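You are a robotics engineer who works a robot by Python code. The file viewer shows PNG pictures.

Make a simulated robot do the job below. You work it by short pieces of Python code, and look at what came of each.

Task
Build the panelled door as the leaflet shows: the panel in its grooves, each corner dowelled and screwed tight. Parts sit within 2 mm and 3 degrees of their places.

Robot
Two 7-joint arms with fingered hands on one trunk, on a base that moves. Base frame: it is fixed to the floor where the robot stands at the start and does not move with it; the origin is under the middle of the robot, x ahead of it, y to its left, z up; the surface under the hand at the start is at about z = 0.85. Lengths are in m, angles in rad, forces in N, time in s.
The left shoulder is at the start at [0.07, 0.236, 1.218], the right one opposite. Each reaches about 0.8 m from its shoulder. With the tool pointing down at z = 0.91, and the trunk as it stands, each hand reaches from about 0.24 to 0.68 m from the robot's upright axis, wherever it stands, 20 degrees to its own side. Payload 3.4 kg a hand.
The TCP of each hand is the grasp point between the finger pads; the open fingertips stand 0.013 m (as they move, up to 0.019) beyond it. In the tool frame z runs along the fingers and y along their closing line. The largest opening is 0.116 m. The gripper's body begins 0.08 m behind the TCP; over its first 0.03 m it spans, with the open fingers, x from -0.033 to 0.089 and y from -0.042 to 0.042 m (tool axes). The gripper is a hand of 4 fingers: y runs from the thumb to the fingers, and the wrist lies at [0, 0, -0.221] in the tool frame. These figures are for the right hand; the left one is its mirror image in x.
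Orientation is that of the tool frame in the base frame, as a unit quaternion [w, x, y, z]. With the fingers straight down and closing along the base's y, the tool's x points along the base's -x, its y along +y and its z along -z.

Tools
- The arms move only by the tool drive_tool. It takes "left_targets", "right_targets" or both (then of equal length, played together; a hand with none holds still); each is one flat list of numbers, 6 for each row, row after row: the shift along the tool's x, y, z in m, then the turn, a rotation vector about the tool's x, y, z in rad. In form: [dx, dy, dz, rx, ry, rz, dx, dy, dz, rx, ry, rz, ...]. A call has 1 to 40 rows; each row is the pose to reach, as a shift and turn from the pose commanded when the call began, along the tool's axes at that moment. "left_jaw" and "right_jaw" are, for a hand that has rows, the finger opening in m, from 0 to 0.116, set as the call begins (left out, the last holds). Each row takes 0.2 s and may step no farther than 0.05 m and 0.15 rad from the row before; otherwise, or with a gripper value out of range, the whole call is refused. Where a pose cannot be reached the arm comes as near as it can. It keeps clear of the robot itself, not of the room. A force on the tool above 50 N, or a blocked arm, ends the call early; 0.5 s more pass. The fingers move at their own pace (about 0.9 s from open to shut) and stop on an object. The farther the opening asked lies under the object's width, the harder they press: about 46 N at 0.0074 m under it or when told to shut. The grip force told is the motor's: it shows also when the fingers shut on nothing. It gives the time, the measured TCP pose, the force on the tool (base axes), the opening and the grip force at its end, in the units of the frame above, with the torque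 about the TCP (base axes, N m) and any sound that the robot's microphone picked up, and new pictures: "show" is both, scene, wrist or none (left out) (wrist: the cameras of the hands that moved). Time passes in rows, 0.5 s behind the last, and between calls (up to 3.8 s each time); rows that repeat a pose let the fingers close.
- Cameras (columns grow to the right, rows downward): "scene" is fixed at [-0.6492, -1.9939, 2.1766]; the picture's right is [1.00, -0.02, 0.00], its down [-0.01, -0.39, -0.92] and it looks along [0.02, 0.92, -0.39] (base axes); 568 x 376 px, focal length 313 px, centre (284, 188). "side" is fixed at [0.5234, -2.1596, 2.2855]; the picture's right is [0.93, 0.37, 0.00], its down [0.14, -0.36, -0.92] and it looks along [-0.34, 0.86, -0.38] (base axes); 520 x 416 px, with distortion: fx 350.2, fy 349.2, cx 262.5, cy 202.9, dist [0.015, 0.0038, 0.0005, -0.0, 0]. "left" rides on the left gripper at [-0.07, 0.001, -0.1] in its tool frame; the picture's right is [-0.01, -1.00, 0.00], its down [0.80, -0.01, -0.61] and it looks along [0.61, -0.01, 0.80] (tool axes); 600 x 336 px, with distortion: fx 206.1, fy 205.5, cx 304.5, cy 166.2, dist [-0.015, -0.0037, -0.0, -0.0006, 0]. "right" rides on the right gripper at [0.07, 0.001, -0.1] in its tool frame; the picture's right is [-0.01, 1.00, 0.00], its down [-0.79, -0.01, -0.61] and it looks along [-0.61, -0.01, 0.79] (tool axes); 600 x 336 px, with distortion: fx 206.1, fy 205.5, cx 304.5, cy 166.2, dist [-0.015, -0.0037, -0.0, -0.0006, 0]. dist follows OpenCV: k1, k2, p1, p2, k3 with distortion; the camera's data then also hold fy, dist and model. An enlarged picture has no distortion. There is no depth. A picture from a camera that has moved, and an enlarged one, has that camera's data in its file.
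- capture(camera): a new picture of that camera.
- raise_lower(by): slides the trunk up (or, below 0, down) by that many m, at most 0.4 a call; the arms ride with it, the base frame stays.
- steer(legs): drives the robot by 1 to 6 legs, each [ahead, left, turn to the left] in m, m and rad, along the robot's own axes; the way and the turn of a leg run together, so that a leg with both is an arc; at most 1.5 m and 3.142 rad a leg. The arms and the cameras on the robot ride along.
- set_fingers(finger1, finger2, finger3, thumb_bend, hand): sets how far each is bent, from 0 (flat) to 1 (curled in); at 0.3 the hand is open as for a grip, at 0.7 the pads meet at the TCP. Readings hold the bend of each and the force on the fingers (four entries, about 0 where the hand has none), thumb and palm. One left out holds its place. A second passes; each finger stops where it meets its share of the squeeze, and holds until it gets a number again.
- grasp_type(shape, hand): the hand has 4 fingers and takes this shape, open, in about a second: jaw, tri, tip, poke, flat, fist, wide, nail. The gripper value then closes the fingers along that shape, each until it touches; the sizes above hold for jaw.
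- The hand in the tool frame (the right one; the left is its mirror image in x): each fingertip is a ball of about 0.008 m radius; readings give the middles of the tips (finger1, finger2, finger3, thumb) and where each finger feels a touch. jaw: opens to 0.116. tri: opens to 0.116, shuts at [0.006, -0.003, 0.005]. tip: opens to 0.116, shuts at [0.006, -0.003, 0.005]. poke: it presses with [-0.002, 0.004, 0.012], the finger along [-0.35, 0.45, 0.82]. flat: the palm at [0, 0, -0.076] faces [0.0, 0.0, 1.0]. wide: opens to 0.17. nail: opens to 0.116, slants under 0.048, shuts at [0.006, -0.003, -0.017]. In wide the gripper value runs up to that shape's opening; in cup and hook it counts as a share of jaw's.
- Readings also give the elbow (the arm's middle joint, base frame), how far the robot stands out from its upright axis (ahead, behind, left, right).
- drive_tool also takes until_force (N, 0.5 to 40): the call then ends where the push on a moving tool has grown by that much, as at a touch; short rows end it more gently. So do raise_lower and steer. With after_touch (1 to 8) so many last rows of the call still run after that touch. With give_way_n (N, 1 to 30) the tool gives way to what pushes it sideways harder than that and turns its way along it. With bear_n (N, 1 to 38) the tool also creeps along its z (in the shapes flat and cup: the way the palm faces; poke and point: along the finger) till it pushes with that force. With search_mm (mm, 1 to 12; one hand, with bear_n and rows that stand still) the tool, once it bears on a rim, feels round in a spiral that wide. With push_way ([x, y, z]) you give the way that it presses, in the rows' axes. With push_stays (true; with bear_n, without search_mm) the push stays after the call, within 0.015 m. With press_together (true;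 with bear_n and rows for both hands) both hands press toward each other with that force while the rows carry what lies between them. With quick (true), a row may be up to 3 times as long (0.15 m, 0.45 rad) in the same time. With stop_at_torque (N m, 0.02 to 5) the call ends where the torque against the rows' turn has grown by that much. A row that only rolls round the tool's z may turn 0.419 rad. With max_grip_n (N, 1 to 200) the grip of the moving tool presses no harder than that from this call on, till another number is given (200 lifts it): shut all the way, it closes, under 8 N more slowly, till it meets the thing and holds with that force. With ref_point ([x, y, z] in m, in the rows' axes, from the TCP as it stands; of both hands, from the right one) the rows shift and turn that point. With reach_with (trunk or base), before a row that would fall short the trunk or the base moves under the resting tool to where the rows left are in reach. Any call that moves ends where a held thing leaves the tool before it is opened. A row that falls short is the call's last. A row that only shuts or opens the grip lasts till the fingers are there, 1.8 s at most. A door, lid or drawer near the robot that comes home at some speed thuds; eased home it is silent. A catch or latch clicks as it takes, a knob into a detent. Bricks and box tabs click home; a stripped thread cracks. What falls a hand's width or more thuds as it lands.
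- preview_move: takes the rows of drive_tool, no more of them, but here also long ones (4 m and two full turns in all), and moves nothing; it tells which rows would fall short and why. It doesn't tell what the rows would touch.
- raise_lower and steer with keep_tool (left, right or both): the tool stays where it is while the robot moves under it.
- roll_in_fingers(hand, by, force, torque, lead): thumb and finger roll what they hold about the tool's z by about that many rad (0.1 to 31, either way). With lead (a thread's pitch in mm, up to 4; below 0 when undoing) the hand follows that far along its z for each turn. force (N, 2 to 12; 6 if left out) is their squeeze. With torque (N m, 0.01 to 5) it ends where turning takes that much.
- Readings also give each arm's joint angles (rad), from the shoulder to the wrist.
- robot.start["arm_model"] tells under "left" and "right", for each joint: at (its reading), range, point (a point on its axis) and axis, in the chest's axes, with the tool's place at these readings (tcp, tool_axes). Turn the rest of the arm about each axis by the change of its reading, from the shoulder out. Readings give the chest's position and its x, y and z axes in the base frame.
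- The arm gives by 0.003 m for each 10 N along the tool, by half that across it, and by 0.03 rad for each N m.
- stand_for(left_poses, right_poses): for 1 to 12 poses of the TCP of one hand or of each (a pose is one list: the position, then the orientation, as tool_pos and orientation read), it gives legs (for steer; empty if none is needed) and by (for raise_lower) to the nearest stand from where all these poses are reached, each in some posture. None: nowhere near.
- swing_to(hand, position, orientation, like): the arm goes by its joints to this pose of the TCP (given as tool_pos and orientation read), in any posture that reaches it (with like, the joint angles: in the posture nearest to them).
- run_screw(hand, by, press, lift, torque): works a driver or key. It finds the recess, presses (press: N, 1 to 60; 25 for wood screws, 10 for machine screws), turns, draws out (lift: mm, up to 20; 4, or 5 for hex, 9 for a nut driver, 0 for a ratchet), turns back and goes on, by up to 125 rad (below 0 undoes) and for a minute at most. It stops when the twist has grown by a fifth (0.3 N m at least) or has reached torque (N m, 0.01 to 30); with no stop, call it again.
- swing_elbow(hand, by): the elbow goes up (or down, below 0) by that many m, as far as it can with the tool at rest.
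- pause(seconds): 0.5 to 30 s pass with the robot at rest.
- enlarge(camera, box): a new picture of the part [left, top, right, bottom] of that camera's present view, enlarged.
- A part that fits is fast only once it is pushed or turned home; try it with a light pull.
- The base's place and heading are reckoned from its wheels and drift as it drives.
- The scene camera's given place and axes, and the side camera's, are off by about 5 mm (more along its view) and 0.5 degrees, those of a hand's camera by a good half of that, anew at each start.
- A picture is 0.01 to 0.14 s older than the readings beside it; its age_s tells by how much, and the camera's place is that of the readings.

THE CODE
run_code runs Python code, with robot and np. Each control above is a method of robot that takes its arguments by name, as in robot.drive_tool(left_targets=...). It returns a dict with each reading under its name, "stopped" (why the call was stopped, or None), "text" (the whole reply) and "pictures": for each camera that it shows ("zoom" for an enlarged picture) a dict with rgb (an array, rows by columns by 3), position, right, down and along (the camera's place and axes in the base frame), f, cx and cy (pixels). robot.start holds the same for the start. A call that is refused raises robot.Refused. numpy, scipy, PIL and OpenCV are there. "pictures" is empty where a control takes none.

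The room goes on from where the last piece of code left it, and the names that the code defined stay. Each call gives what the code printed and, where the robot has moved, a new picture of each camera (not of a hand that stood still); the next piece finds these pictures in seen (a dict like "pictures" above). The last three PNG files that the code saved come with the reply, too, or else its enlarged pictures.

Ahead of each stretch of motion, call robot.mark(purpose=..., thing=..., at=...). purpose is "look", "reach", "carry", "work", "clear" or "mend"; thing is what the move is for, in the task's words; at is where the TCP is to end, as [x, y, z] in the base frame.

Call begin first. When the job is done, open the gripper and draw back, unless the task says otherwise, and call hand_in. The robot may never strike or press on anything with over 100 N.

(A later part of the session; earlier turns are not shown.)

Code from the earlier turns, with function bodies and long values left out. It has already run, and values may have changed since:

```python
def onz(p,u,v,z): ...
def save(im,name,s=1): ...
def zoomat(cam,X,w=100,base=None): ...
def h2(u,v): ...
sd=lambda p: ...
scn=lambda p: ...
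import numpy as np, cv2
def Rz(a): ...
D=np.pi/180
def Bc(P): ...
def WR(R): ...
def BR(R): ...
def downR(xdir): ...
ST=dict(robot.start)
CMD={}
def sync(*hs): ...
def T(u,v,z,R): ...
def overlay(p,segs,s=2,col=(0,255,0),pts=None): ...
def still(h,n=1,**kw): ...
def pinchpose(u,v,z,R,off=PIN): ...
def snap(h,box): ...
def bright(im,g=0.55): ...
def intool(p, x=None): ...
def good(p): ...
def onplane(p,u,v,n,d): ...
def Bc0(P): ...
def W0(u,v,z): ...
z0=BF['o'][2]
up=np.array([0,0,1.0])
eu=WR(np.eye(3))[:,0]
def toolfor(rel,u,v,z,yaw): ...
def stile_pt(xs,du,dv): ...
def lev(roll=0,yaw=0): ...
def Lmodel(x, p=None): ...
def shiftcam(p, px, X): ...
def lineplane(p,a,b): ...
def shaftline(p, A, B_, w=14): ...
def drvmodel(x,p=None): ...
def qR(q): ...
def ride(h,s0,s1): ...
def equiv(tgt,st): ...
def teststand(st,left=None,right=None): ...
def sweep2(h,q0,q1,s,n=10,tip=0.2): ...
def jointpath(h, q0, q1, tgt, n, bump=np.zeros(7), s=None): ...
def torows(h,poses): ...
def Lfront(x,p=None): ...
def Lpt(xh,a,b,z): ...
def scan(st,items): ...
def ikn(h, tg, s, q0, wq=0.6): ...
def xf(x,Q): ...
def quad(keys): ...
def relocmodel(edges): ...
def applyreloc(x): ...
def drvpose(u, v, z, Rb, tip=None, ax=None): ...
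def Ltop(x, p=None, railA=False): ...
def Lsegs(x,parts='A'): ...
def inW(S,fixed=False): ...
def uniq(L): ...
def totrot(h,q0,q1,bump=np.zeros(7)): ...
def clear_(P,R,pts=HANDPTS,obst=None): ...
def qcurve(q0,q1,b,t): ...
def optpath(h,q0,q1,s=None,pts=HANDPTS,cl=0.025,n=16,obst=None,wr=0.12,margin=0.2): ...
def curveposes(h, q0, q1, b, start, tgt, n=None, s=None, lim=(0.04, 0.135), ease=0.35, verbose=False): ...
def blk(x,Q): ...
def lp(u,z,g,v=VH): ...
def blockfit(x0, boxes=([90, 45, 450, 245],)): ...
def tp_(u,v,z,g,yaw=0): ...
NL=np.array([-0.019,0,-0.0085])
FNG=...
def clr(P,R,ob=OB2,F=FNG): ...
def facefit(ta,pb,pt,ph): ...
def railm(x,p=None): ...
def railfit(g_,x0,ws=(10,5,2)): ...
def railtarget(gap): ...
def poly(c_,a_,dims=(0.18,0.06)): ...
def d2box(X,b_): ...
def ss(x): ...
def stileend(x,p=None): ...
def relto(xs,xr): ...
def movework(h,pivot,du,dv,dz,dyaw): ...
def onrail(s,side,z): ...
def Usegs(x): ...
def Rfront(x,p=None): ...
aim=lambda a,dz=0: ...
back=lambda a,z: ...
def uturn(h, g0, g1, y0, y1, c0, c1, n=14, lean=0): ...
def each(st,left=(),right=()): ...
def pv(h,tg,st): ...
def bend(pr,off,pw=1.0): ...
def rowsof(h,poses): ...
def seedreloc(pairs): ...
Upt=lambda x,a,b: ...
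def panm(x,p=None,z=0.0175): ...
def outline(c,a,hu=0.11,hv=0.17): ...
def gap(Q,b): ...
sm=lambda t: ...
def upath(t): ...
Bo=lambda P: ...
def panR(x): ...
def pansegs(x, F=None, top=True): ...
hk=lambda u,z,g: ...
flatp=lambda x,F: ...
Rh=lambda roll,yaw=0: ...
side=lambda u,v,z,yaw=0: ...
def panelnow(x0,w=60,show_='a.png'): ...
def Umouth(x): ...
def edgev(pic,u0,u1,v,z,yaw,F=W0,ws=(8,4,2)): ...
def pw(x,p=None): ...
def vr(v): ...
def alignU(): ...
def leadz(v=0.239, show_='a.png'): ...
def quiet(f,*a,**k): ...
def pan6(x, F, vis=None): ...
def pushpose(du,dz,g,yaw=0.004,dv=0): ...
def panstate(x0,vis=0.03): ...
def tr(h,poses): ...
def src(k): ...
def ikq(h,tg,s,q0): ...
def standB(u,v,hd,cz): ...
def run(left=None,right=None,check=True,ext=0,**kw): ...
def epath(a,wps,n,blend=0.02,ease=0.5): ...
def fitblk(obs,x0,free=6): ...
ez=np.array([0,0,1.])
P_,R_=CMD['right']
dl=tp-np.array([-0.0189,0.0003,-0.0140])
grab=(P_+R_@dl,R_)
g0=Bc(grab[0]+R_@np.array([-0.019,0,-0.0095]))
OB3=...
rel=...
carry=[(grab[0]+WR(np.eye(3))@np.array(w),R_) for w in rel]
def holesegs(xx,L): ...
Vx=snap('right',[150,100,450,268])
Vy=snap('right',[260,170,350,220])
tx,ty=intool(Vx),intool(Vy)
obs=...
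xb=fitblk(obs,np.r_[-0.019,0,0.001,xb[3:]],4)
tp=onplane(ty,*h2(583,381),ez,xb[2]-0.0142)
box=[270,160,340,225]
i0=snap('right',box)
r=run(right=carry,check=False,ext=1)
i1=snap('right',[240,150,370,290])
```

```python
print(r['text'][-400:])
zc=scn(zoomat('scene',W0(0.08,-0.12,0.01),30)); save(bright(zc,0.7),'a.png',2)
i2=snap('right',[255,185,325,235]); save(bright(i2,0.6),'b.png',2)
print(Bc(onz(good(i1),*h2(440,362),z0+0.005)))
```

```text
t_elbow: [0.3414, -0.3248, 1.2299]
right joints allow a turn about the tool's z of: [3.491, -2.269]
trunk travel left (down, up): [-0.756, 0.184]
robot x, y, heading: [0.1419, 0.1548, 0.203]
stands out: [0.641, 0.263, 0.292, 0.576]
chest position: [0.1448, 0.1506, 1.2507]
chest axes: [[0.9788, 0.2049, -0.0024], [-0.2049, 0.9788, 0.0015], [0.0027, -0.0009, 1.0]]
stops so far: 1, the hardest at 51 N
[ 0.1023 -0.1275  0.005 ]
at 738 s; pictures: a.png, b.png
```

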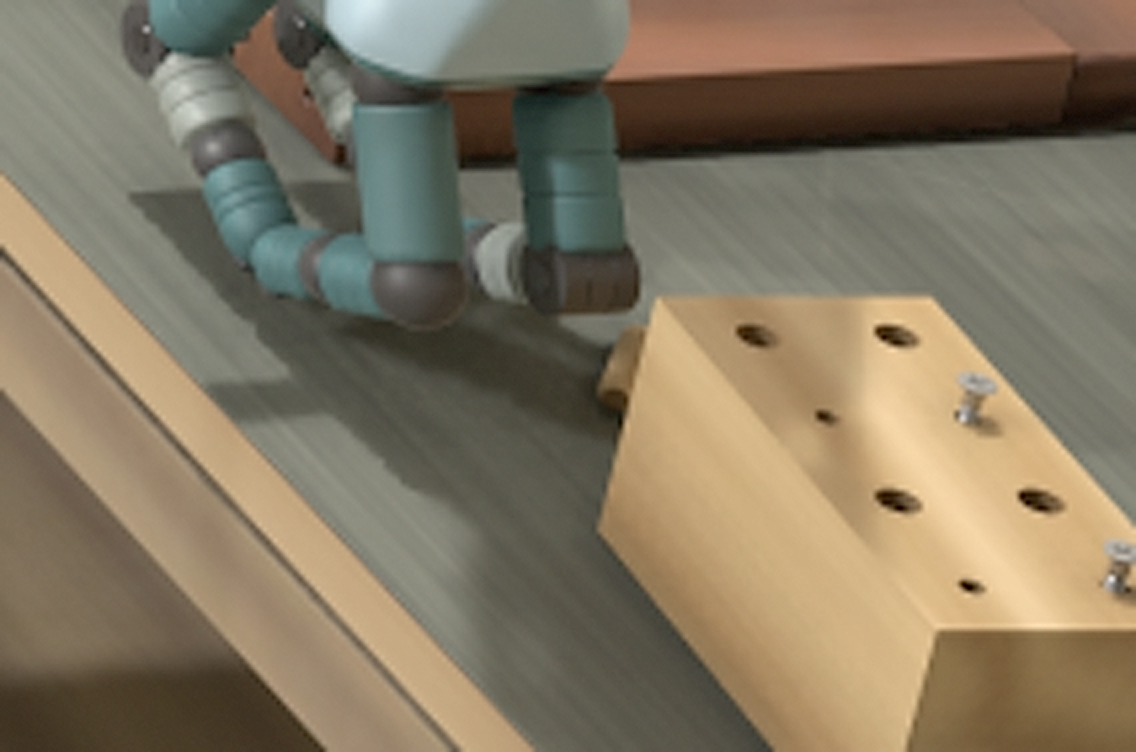

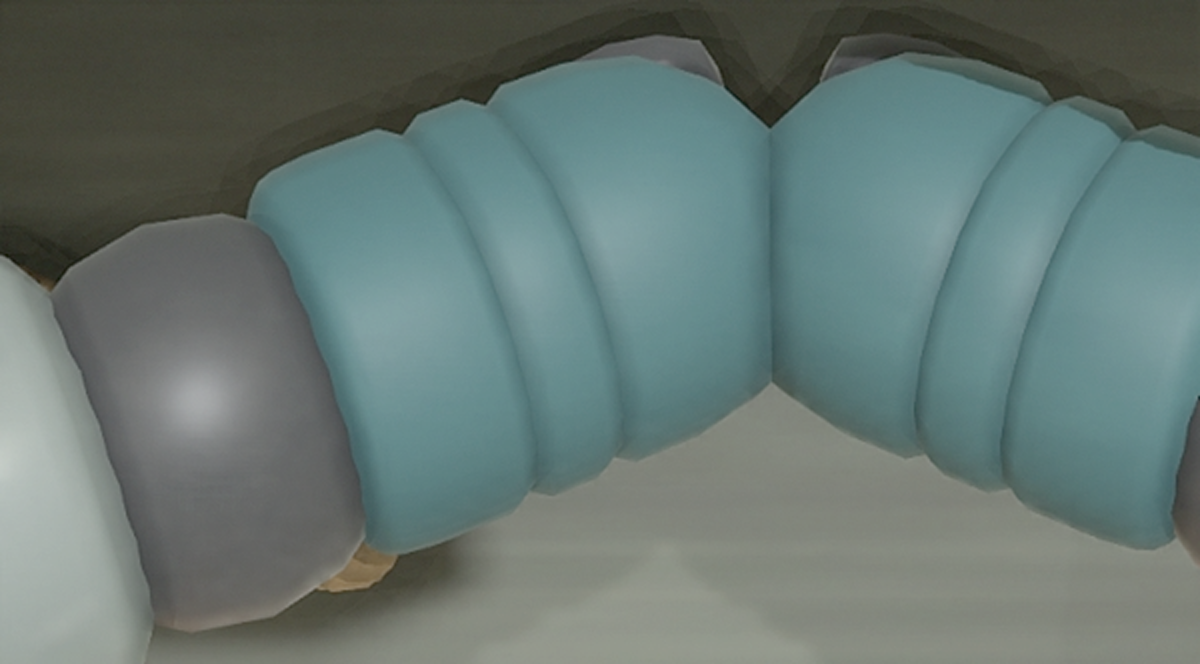

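```python
e1=Bc0(onz(zc,*h2(613,397),z0+0.004)); e2=Bc(onz(good(i2),*h2(362,560),z0+0.0045)); e3=Bc(onz(good(i2),*h2(35,275),z0+0.004)); e4=Bc0(onz(zc,*h2(641,342),z0+0.004)); print(e1,e4,'hand',e2,e3)
dd=(e4-e1)/np.linalg.norm(e4-e1); ya=np.arctan2(dd[1],dd[0]); print(np.degrees(ya),np.linalg.norm(e4-e1))
pp=e1+0.0225*dd+np.array([-0.003,0,0]); Rd=downR(ya)
P_,R_=CMD['right']
wp=[(P_+0.018*up,R_),T(0.075,-0.095,0.03,downR((np.pi+ya)/2)),pinchpose(pp[0],pp[1]+0.003,0.026,Rd,NL),pinchpose(pp[0],pp[1],0.014,Rd,NL)]
ps=epath(CMD['right'],wp,16,blend=0.015,ease=0.3); torows('right',ps)
FN2=FNG.copy(); FN2[:-1,1]+=np.sign(FN2[:-1,1])*np.tile([0.010,0.009,0.008,0.007,0.005,0.003],4)
for P,R in ps+[pinchpose(pp[0],pp[1],0,Rd,NL)]: print(Bc(P+R@NL),clr(P,R,OB3,FN2))
```

```text
[ 0.0858 -0.1452  0.004 ] [ 0.1044 -0.1257  0.004 ] hand [ 0.1035 -0.1269  0.0045] [ 0.0802 -0.1415  0.004 ]
46.38841768521296 0.026951832382763503
right max step 0.019 0.174
[ 0.0656 -0.1058  0.0256] {'rail': 0.023, 'block': 0.012, 'holder': 0.177}
[ 0.0686 -0.1071  0.0271] {'rail': 0.025, 'block': 0.011, 'holder': 0.173}
[ 0.0715 -0.1085  0.0288] {'rail': 0.028, 'block': 0.012, 'holder': 0.17}
[ 0.0743 -0.1098  0.0306] {'rail': 0.028, 'block': 0.014, 'holder': 0.168}
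[ 0.0768 -0.111   0.0324] {'rail': 0.025, 'block': 0.018, 'holder': 0.164}
[ 0.079  -0.1119  0.0344] {'rail': 0.025, 'block': 0.025, 'holder': 0.152}
[ 0.0808 -0.1124  0.0364] {'rail': 0.027, 'block': 0.033, 'holder': 0.141}
[ 0.0825 -0.1127  0.0382] {'rail': 0.028, 'block': 0.043, 'holder': 0.131}
[ 0.0847 -0.1159  0.0367] {'rail': 0.029, 'block': 0.046, 'holder': 0.12}
[ 0.0868 -0.1189  0.0349] {'rail': 0.032, 'block': 0.042, 'holder': 0.112}
[ 0.0889 -0.1213  0.0331] {'rail': 0.033, 'block': 0.04, 'holder': 0.107}
[ 0.0909 -0.1231  0.0314] {'rail': 0.032, 'block': 0.039, 'holder': 0.105}
[ 0.0929 -0.1244  0.0297] {'rail': 0.031, 'block': 0.037, 'holder': 0.098}
[ 0.095  -0.1253  0.0282] {'rail': 0.029, 'block': 0.03, 'holder': 0.091}
[ 0.097  -0.1257  0.0268] {'rail': 0.027, 'block': 0.023, 'holder': 0.087}
[ 0.0983 -0.1289  0.014 ] {'rail': 0.017, 'block': 0.018, 'holder': 0.085}
[ 0.0983 -0.1289  0.    ] {'rail': 0.006, 'block': 0.018, 'holder': 0.085}
at 738 s; pictures: none, as the robot has not moved
```

```python
Rd=downR(43*D); pp=np.array([0.098,-0.131])
wp=[(P_+0.016*up,R_),T(0.075,-0.095,0.026,downR(112*D)),pinchpose(pp[0],pp[1]+0.003,0.024,Rd,NL),pinchpose(pp[0],pp[1],0.013,Rd,NL)]
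ps=epath(CMD['right'],wp,20,blend=0.015,ease=0.2); torows('right',ps)
robot.mark(purpose='mend',thing='third dowel, toppled on the board',at=[float(x) for x in pinchpose(pp[0],pp[1],0,Rd,NL)[0]])
r=run(right=ps,right_jaw=0.018,max_grip_n=11,ext=1)
Va=snap('right',[255,160,355,226]); ta=intool(Va); save(bright(Va,0.6),'a.png',2)
```

```text
right max step 0.017 0.136
right B [ 0.1118 -0.117   0.0049] z [ 0.  0. -1.] x [0.729 0.685 0.   ] F [-0.1  0.5  0.1] T [ 0.04 -0.02  0.02] w 0.0177 gf 0.2 q [ 1.03  1.44 -1.52  2.09  1.25 -1.19  1.65]
   tips [[0.0192, 0.0168, -0.0164], [-0.0189, 0.0173, -0.0168], [-0.0189, -0.017, -0.0167], [0.0182, -0.0168, -0.017]] bend [0.7, 0.7, 0.69, 0.48] ff [0.1, 0.0, 0.0, 0.0, 0.1, 0.0]
   err mm [-0.1  1.   0.4] rot [0.    0.    0.004]
t 742.2 stopped: None | stops so far: 1, the hardest at 51 N
at 742 s; pictures: scene, right, side, a.png
```

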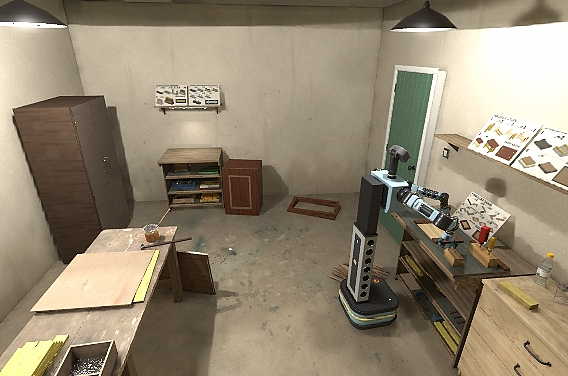

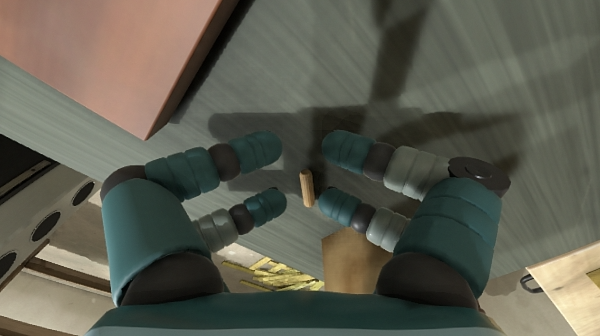

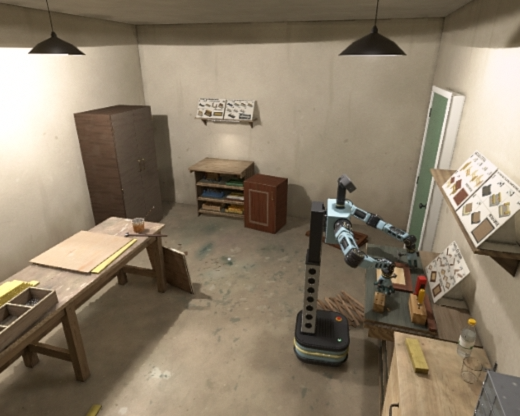

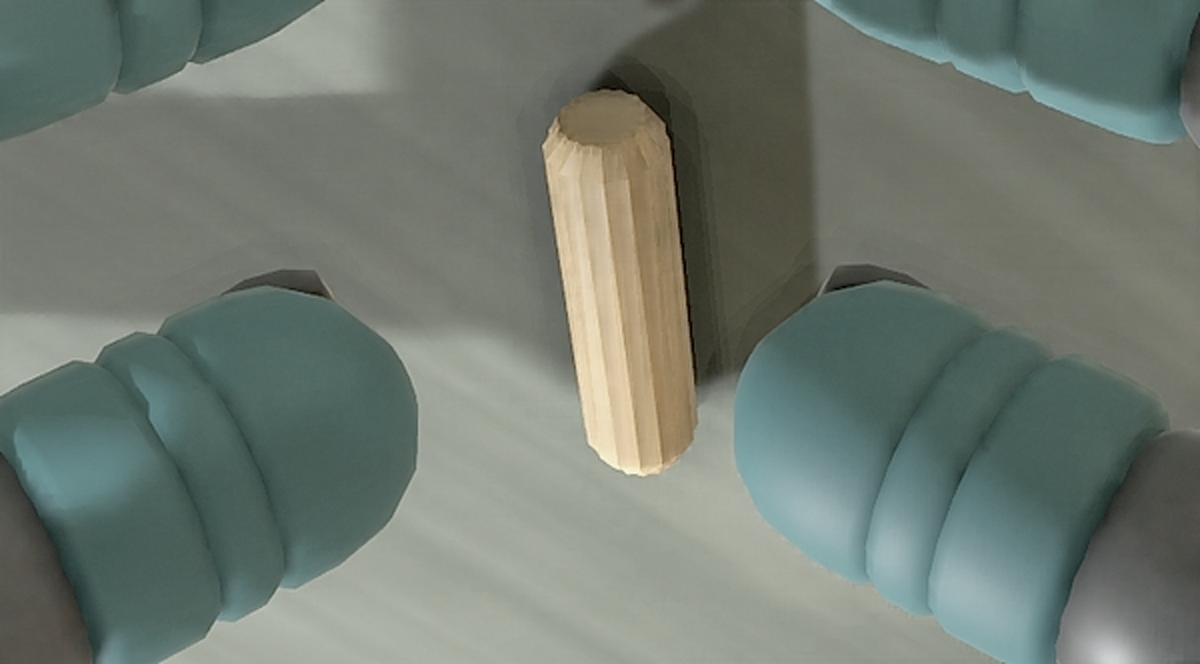

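```python
zb=0.0045
re=onplane(ta,*h2(604,118),ez,zb-0.004); fe=onplane(ta,*h2(641,428),ez,zb-0.004); print(re,fe,np.linalg.norm(re-fe))
an=np.arctan2((re-fe)[1],(re-fe)[0]); print(np.degrees(an))
pc=re+(fe-re)/np.linalg.norm(fe-re)*0.008
P_,R_=CMD['right']; Rn=R_@Rz(an); c0=P_+R_@np.array([pc[0],pc[1]-0.0002,-0.0085])
def atn(dz): return (c0+R_@np.array([0,0,dz])-Rn@NL,Rn)
r=run(right=[atn(0.004),atn(0.008),atn(0.012),atn(0.0165)],until_force=2.5,ext=1); print(ST.get('right_touch'))
Vb=snap('right',[255,170,355,236]); save(bright(Vb,0.6),'a.png',2)
```

```text
[-0.0099  0.0017  0.0005] [-0.0382  0.0042  0.0005] 0.02845726125082575
-5.151680863284976
right B [ 0.1134 -0.1174 -0.0099] z [ 0.001  0.003 -1.   ] x [0.669 0.743 0.003] F [-0.1  0.   0.3] T [-0.02  0.    0.02] w 0.0179 gf 0.0 q [ 1.01  1.4  -1.53  2.05  1.23 -1.16  1.56]
   tips [[0.0183, 0.0167, -0.0179], [-0.0191, 0.0168, -0.0183], [-0.0189, -0.0166, -0.0179], [0.0187, -0.0172, -0.0186]] bend [0.7, 0.7, 0.7, 0.48] ff [0.0, 0.1, 0.0, 0.1, 0.0, 0.1]
   err mm [0.4 0.3 2.1] rot [ 0.003 -0.001 -0.002]
t 743.9 stopped: stopped in row 4 (right hand): the force on the tool changed by as much as was asked; the commanded pose now lies on the row's line, as far along as the tool got | stops so far: 1, the hardest at 51 N
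None
at 744 s; pictures: scene, right, side, a.png
```

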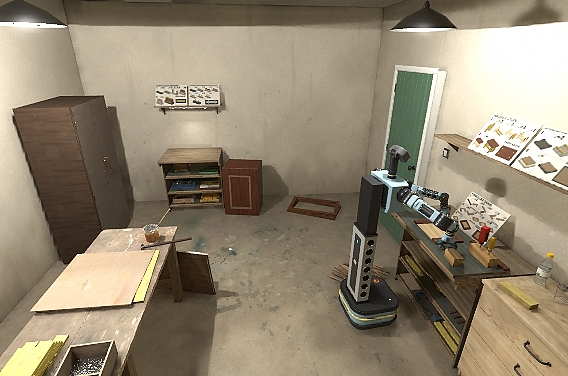

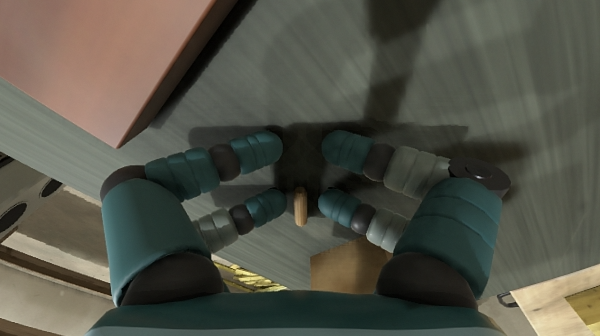

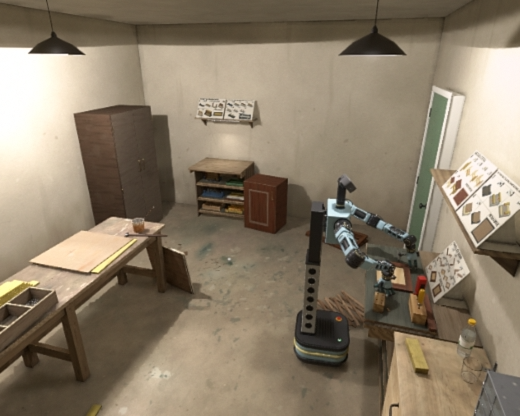

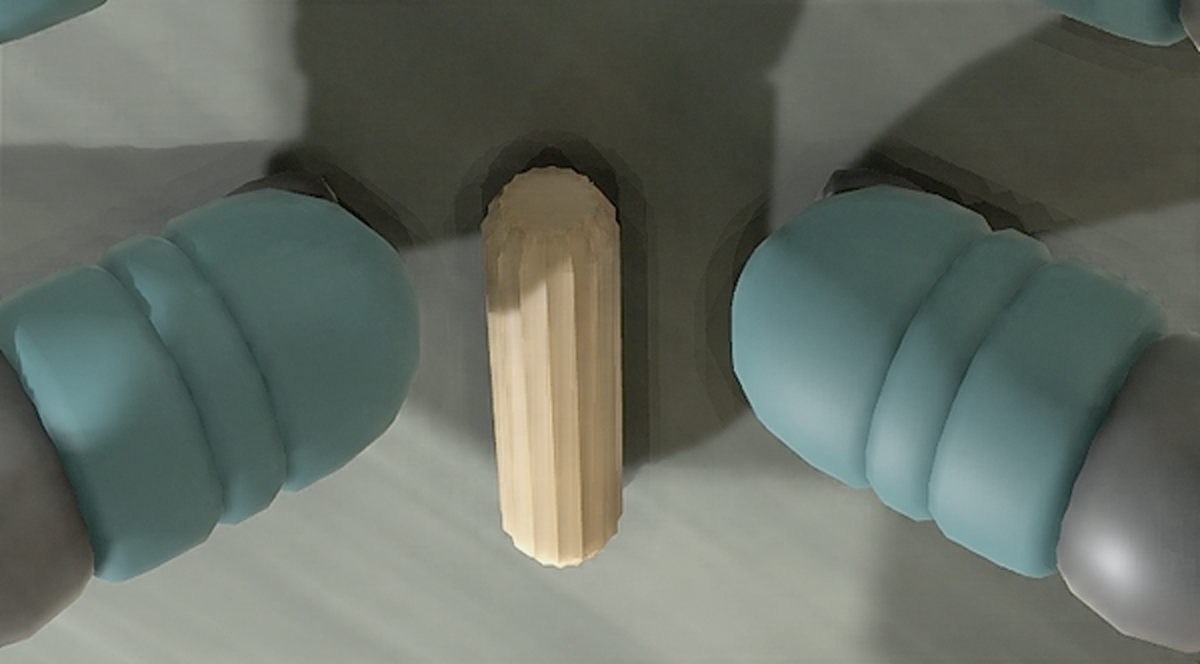

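```python
tb=intool(Vb); print(onplane(tb,*h2(548,198),ez,-0.0128),onplane(tb,*h2(561,515),ez,-0.0128))
robot.mark(purpose='reach',thing='third dowel',at=[float(x) for x in CMD['right'][0]])
r=still('right',8,right_jaw=0.0,max_grip_n=11,bear_n=1); print(ST.get('right_touch'),ST['right_mean force']); sync('right')
Vc=snap('right',[255,170,355,236]); save(bright(Vc,0.6),'a.png',2)
```

```text
[-0.0127 -0.0017 -0.0128] [-0.0421 -0.0014 -0.0128]
right B [ 0.1138 -0.1168 -0.0079] z [-0.001  0.004 -1.   ] x [0.67  0.742 0.002] F [0.3 0.7 2.1] T [-0.01  0.   -0.02] w 0.0 gf 5.0 q [ 1.01  1.41 -1.53  2.06  1.23 -1.17  1.56]
   tips [[0.018, 0.0071, -0.0181], [-0.0188, 0.0071, -0.018], [-0.0188, -0.0072, -0.0177], [0.0189, -0.0058, -0.0178]] bend [0.76, 0.76, 0.76, 0.55] ff [0.0, 4.7, 4.9, 0.0, 0.1, 0.1]
stopped: None | right joints allow a turn about the tool's z of: [1.396, -4.538] | stops so far: 1, the hardest at 51 N
[None, [-0.0179, 0.0023, -0.0121], [-0.0179, -0.0035, -0.0118], None] [0.24, 0.23, 2.34]
at 746 s; pictures: scene, right, side, a.png
```

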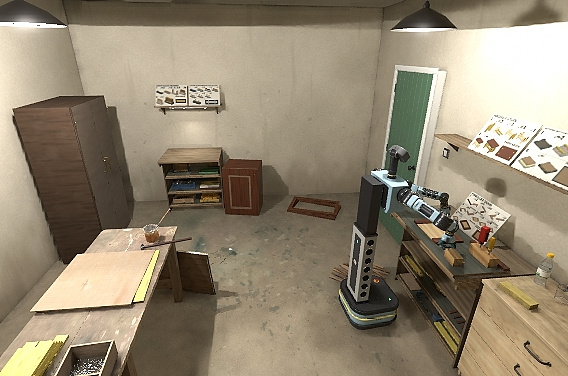

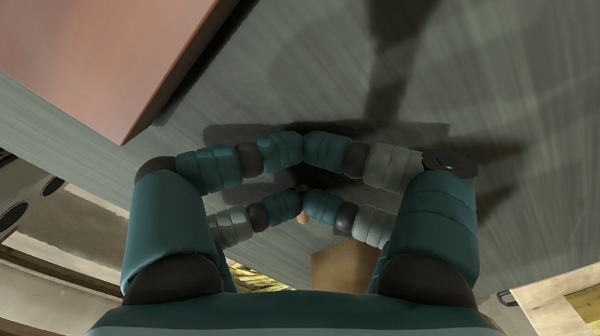

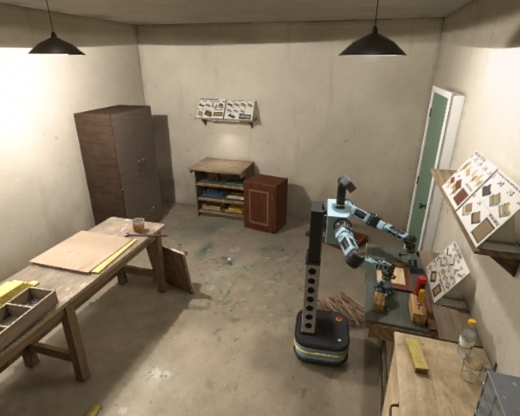

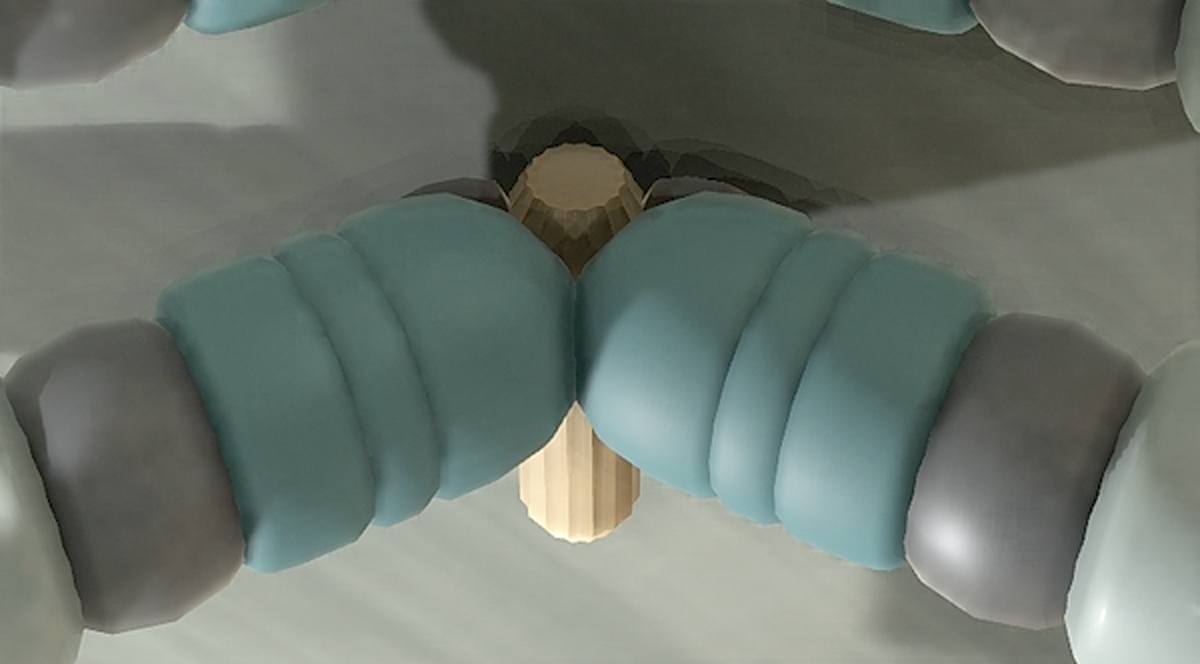

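```python
P_,R_=CMD['right']; p0=Bc(P_+R_@NL); y0=np.arctan2(BR(R_)[1,0],BR(R_)[0,0]); print(p0,np.degrees(y0))
zc_=p0[2]+0.0038
wp=[pinchpose(p0[0],p0[1],zc_,downR(y0),NL),pinchpose(0.072,-0.122,zc_,downR(95*D),NL),pinchpose(0.046,-0.102,zc_,downR(145*D),NL),pinchpose(0.038,-0.06,zc_,downR(np.pi),NL),pinchpose(0.039,0.248,zc_,downR(np.pi+0.003),NL)]
ps=[wp[0]]+epath(wp[0],wp[1:],17,blend=0.04,ease=0.3)
OB3['panel']=(0.0706,0.2,0.008,0.238,0.0115)
for P,R in ps: print(Bc(P+R@NL),clr(P,R,OB3))
ps.append((ps[-1][0]-0.0033*up,ps[-1][1])); torows('right',ps)
print(robot.preview_move(right_targets=rowsof('right',ps))['text'][:200])
```

```text
[ 0.1011 -0.1309  0.0006] 47.91900680915169
[ 0.1011 -0.1309  0.0044] {'rail': 0.013, 'block': 0.019, 'holder': 0.086, 'panel': 0.067}
[ 0.0956 -0.1302  0.0044] {'rail': 0.015, 'block': 0.024, 'holder': 0.093, 'panel': 0.068}
[ 0.0898 -0.129   0.0044] {'rail': 0.022, 'block': 0.03, 'holder': 0.103, 'panel': 0.072}
[ 0.0837 -0.1272  0.0044] {'rail': 0.028, 'block': 0.035, 'holder': 0.116, 'panel': 0.08}
[ 0.0772 -0.1246  0.0044] {'rail': 0.03, 'block': 0.036, 'holder': 0.123, 'panel': 0.085}
[ 0.0709 -0.1213  0.0044] {'rail': 0.021, 'block': 0.04, 'holder': 0.133, 'panel': 0.076}
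[ 0.0651 -0.1175  0.0044] {'rail': 0.011, 'block': 0.045, 'holder': 0.145, 'panel': 0.064}
[ 0.059  -0.1128  0.0044] {'rail': 0.004, 'block': 0.044, 'holder': 0.161, 'panel': 0.053}
[ 0.0523 -0.1073  0.0044] {'rail': 0.006, 'block': 0.041, 'holder': 0.18, 'panel': 0.045}
[ 0.0463 -0.0993  0.0044] {'rail': 0.005, 'block': 0.04, 'holder': 0.198, 'panel': 0.043}
[ 0.0436 -0.0853  0.0044] {'rail': 0.007, 'block': 0.044, 'holder': 0.203, 'panel': 0.038}
[ 0.0406 -0.0705  0.0044] {'rail': 0.017, 'block': 0.054, 'holder': 0.211, 'panel': 0.029}
[ 0.0383 -0.0381  0.0044] {'rail': 0.009, 'block': 0.085, 'holder': 0.222, 'panel': 0.027}
[0.0383 0.0255 0.0044] {'rail': 0.009, 'block': 0.148, 'holder': 0.246, 'panel': 0.005}
[0.0385 0.0884 0.0044] {'rail': 0.009, 'block': 0.211, 'holder': 0.282, 'panel': 0.005}
[0.0387 0.147  0.0044] {'rail': 0.008, 'block': 0.27, 'holder': 0.323, 'panel': 0.005}
[0.0388 0.2005 0.0044] {'rail': 0.008, 'block': 0.323, 'holder': 0.364, 'panel': 0.005}
[0.039  0.248  0.0044] {'rail': 0.008, 'block': 0.371, 'holder': 0.403, 'panel': 0.009}
right max step 0.063 0.218
every row is in reach
right fingertips at the last pose, as now bent (base frame): [[0.413, 0.25, 0.878], [0.451, 0.254, 0.878], [0.452, 0.24, 0.878], [0.414, 0.237, 0.878]]
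at 746 s; pictures: scene, side
```

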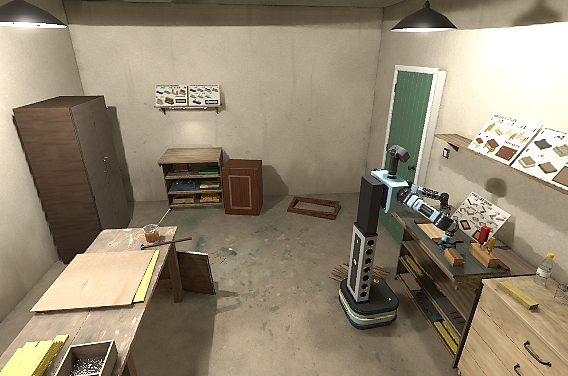

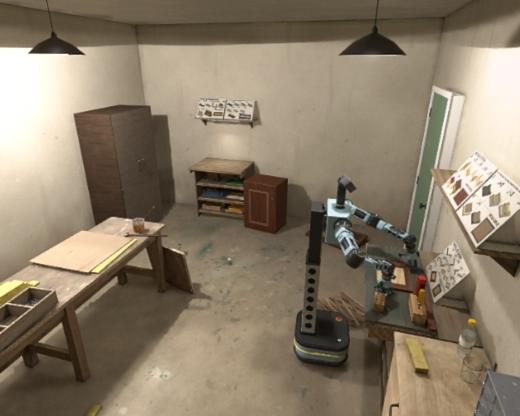

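```python
wp=[pinchpose(p0[0],p0[1],zc_,downR(y0),NL),pinchpose(0.068,-0.133,zc_,downR(95*D),NL),pinchpose(0.041,-0.116,zc_,downR(145*D),NL),pinchpose(0.031,-0.07,zc_,downR(np.pi),NL),pinchpose(0.031,0.19,zc_,downR(np.pi),NL),pinchpose(0.039,0.248,zc_,downR(np.pi+0.003),NL)]
ps=[wp[0]]+epath(wp[0],wp[1:],18,blend=0.04,ease=0.5)
print([min(clr(P,R,OB3).values()) for P,R in ps])
ps.append((ps[-1][0]-0.003*up,ps[-1][1])); torows('right',ps)
robot.mark(purpose='carry',thing='third dowel to the left rail',at=[float(x) for x in ps[-1][0]])
r=run(right=ps,quick=True,ext=1); print(ST.get('right_touch'))
Va=snap('right',[245,165,365,255]); save(bright(Va,0.6),'a.png',2); save(zoomat('side',W0(0.06,0.24,0.02),40),'b.png',2)
```

```text
[0.013, 0.015, 0.021, 0.028, 0.028, 0.028, 0.026, 0.016, 0.009, 0.019, 0.009, 0.018, 0.022, 0.016, 0.013, 0.013, 0.012, 0.009, 0.008]
right max step 0.064 0.226
right B [ 0.0166  0.2489 -0.0112] z [ 0.006 -0.006 -1.   ] x [-1.    -0.007 -0.006] F [-1. -0.  2.] T [-0.01  0.01 -0.06] w 0.0 gf 11.0 q [ 0.95  0.23 -1.58  1.85  0.94 -1.6   0.15]
   tips [[0.0192, 0.0062, -0.0174], [-0.0188, 0.0049, -0.0198], [-0.0189, -0.0057, -0.0187], [0.0196, -0.005, -0.0181]] bend [0.77, 0.77, 0.77, 0.56] ff [0.0, 0.0, 0.0, 0.0, 0.1, 0.0]
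   err mm [-3.4  0.9 -4.1] rot [-0.006 -0.006  0.004]
t 751.2 stopped: None | stops so far: 1, the hardest at 51 N
None
at 751 s; pictures: scene, right, side, a.png, b.png
```

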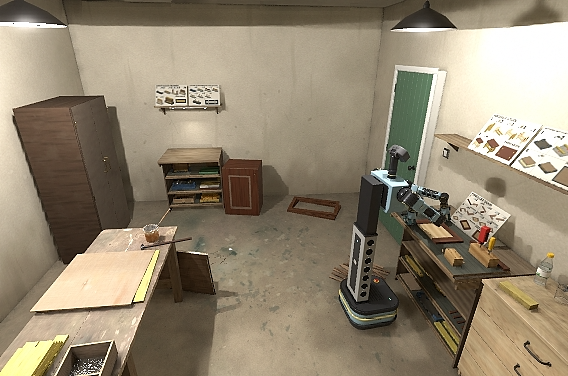

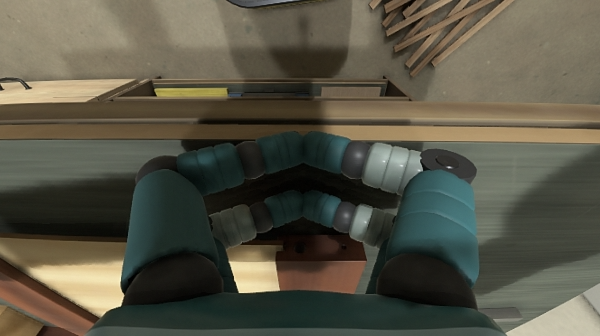

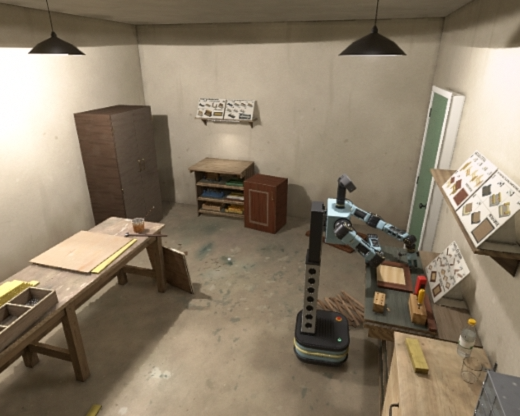

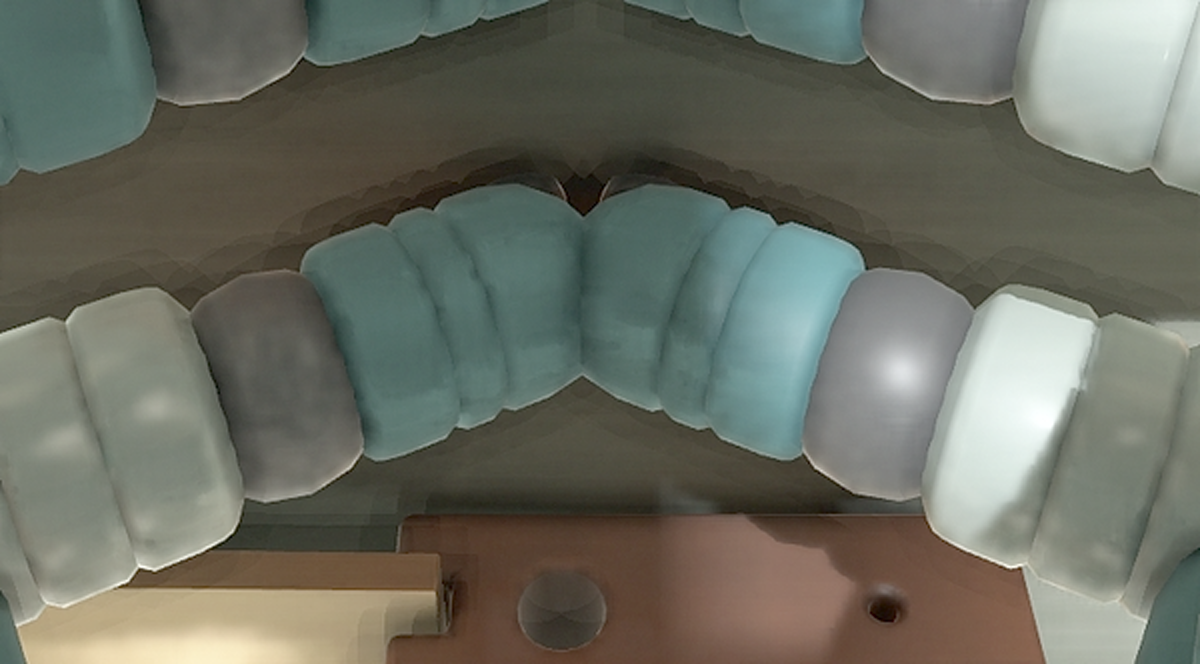

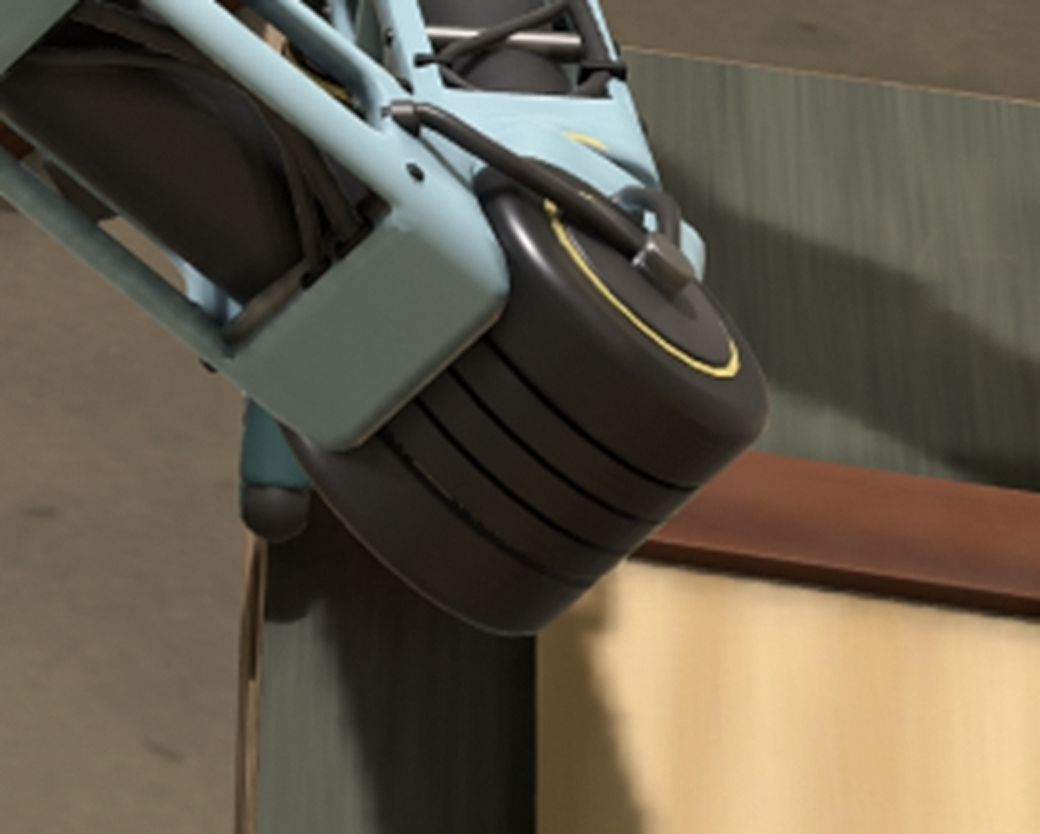

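```python
print(r['text'][:200]); print([ (k,v) for k,v in r.items() if 'sound' in k or 'hear' in k])
zs=sd(zoomat('side',W0(0.08,0.0,0.0),90)); zc=scn(zoomat('scene',W0(0.06,0.0,0.0),75))
save(bright(zs,0.8),'a.png',2); save(bright(zc,0.8),'b.png',2)
```

```text
time_s: 751.2
left_tool_pos: [0.7375, 0.2764, 0.8909]
left_orientation: [-0.005, 0.992, 0.047, 0.121]
left_contact_force: [0.3, -0.3, 0.4]
left_ft_torque: [-0.02, -0.01, -0.01]
left_grip_width: 0.0114
[]
at 751 s; pictures: a.png, b.png
```

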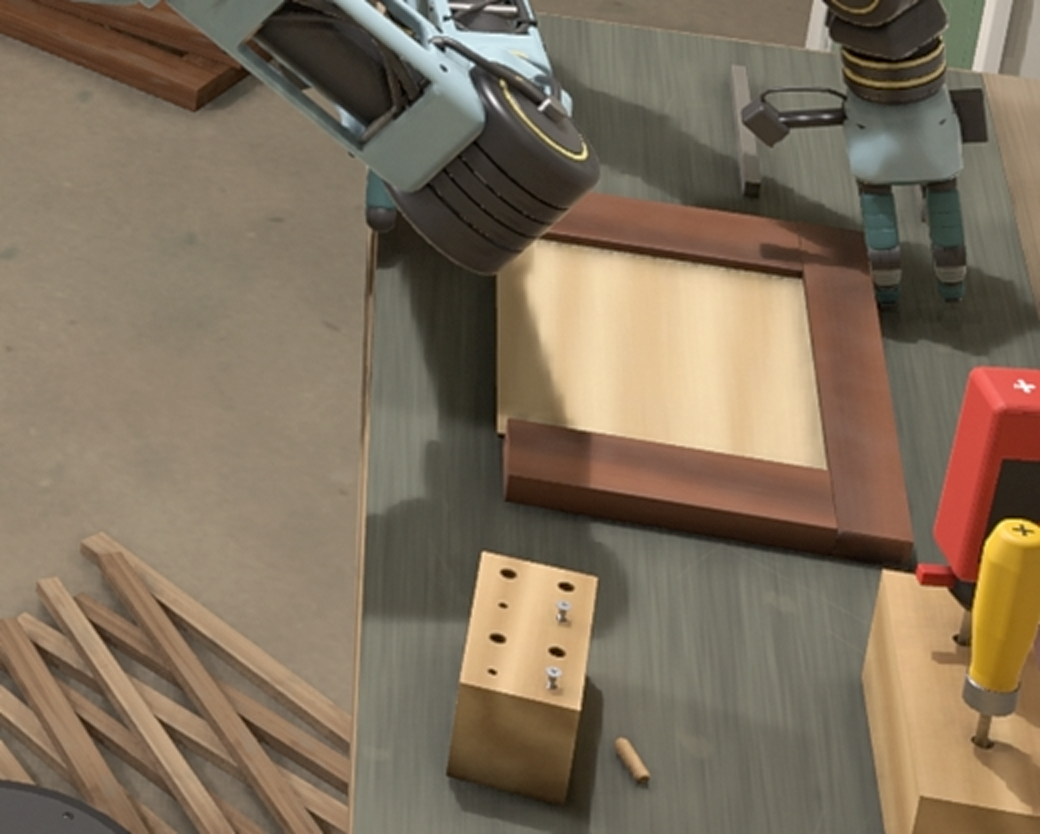

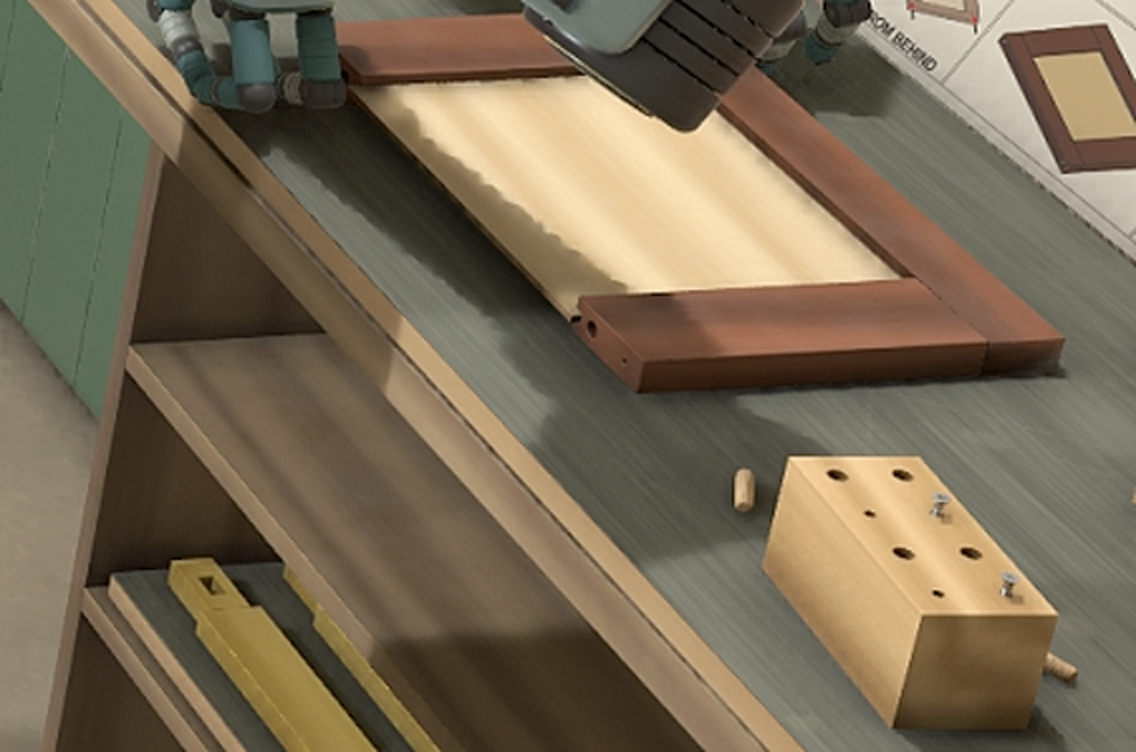

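```python
e1=Bc0(onz(zc,*h2(744,504),z0+0.004)); e2=Bc0(onz(zc,*h2(744,476),z0+0.004)); dd=(e2-e1)/np.linalg.norm(e2-e1); ya=np.arctan2(dd[1],dd[0]); print(e1,e2,np.degrees(ya),np.linalg.norm(e2-e1))
pp=e1+0.020*dd+np.array([-0.0015,0,0]); Rd=downR(ya)
sync('right'); P_,R_=CMD['right']
wp=[(P_+0.03*up-0.003*eu,R_),T(0.04,0.05,0.035,downR(140*D)),T(0.07,-0.07,0.03,downR(ya+20*D)),pinchpose(pp[0],pp[1]+0.003,0.022,Rd,NL),pinchpose(pp[0],pp[1],0.012,Rd,NL)]
ps=epath(CMD['right'],wp,20,blend=0.02,ease=0.4); torows('right',ps)
print([min(clr(P,R,OB3,FN2[:-1]).values()) for P,R in ps+[pinchpose(pp[0],pp[1],0,Rd,NL)]])
robot.mark(purpose='mend',thing='third dowel, slipped onto the board',at=[float(x) for x in pinchpose(pp[0],pp[1],0,Rd,NL)[0]])
r=run(right=ps,right_jaw=0.018,max_grip_n=11,ext=1)
Va=snap('right',[255,160,355,226]); ta=intool(Va); save(bright(Va,0.6),'a.png',2)
```

```text
[ 0.0745 -0.1438  0.004 ] [ 0.0876 -0.1221  0.004 ] 58.86159250300841 0.02540839779813663
right max step 0.036 0.134
[0.032, 0.033, 0.03, 0.027, 0.025, 0.024, 0.024, 0.024, 0.023, 0.022, 0.022, 0.021, 0.021, 0.02, 0.019, 0.02, 0.017, 0.02, 0.023, 0.021, 0.016]
right B [ 0.0956 -0.1127  0.0043] z [-0.004  0.003 -1.   ] x [0.517 0.856 0.   ] F [ 0.3 -0.2 -0.8] T [ 0.04 -0.01  0.02] w 0.0172 gf 0.1 q [ 0.7   1.46 -1.19  2.15  1.21 -1.22  1.4 ]
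   tips [[0.019, 0.0168, -0.0168], [-0.0191, 0.0172, -0.0178], [-0.0187, -0.0176, -0.0183], [0.0192, -0.017, -0.0176]] bend [0.69, 0.7, 0.7, 0.48] ff [0.0, 0.0, 0.0, 0.1, 0.0, 0.0]
   err mm [ 2.4 -2.3  0.8] rot [ 0.003  0.004 -0.   ]
t 756.5 stopped: None | stops so far: 1, the hardest at 51 N
at 757 s; pictures: scene, right, side, a.png
```

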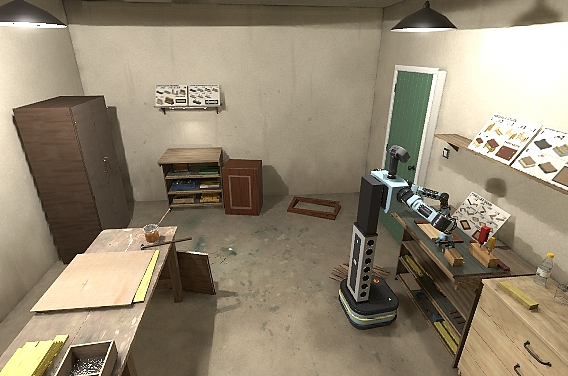

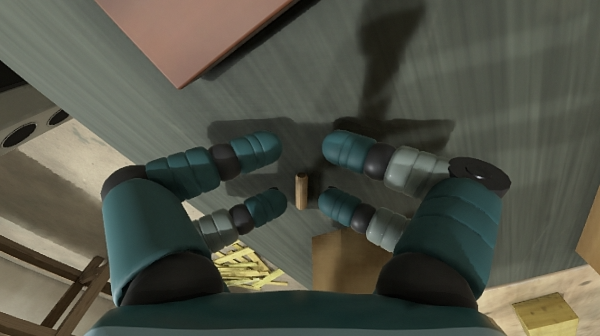

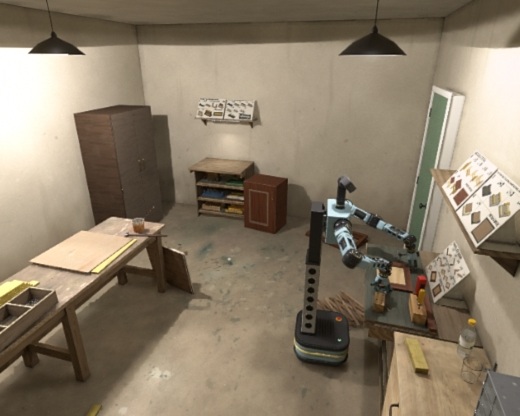

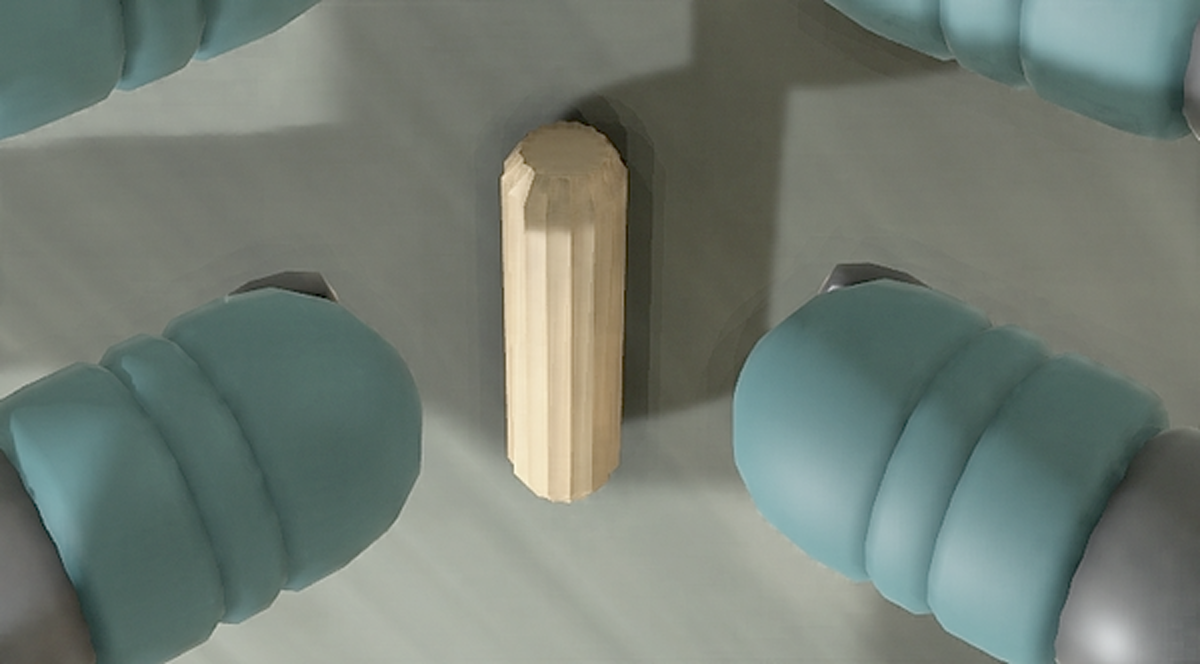

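```python
zb=0.0055
re_=onplane(ta,*h2(564,150),ez,zb-0.004); fe=onplane(ta,*h2(564,453),ez,zb-0.004); print(re_,fe,np.linalg.norm(re_-fe))
an=np.arctan2((re_-fe)[1],(re_-fe)[0]); print(np.degrees(an))
pc=re_+(fe-re_)/np.linalg.norm(fe-re_)*0.010
P_,R_=CMD['right']; Rn=R_@Rz(an); c0=P_+R_@np.array([pc[0],pc[1],-0.0085])
r=run(right=[atn(0.004),atn(0.008),atn(0.012),atn(0.0175)],until_force=3.5,ext=1); print(ST.get('right_touch'))
Vb=snap('right',[255,170,355,236]); save(bright(Vb,0.6),'a.png',2)
```

```text
[-0.0133 -0.0009  0.0015] [-0.0419 -0.0013  0.0015] 0.028618135782380646
0.8236768726373728
right B [ 0.0919 -0.1151 -0.0098] z [-0.004  0.004 -1.   ] x [0.526 0.851 0.001] F [ 0.3 -0.2 -0.6] T [0.03 0.01 0.  ] w 0.0177 gf 0.1 q [ 0.67  1.45 -1.2   2.13  1.19 -1.18  1.4 ]
   tips [[0.0191, 0.0166, -0.018], [-0.0191, 0.0172, -0.0178], [-0.0187, -0.0176, -0.0183], [0.0192, -0.017, -0.0176]] bend [0.69, 0.69, 0.7, 0.48] ff [0.1, 0.0, 0.0, 0.0, 0.0, 0.0]
   err mm [ 1.7 -1.3  4.2] rot [0.004 0.004 0.004]
t 758.2 stopped: stopped in row 4 (right hand): the force on the tool changed by as much as was asked; the commanded pose now lies on the row's line, as far along as the tool got | stops so far: 1, the hardest at 51 N
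None
at 758 s; pictures: scene, right, side, a.png
```

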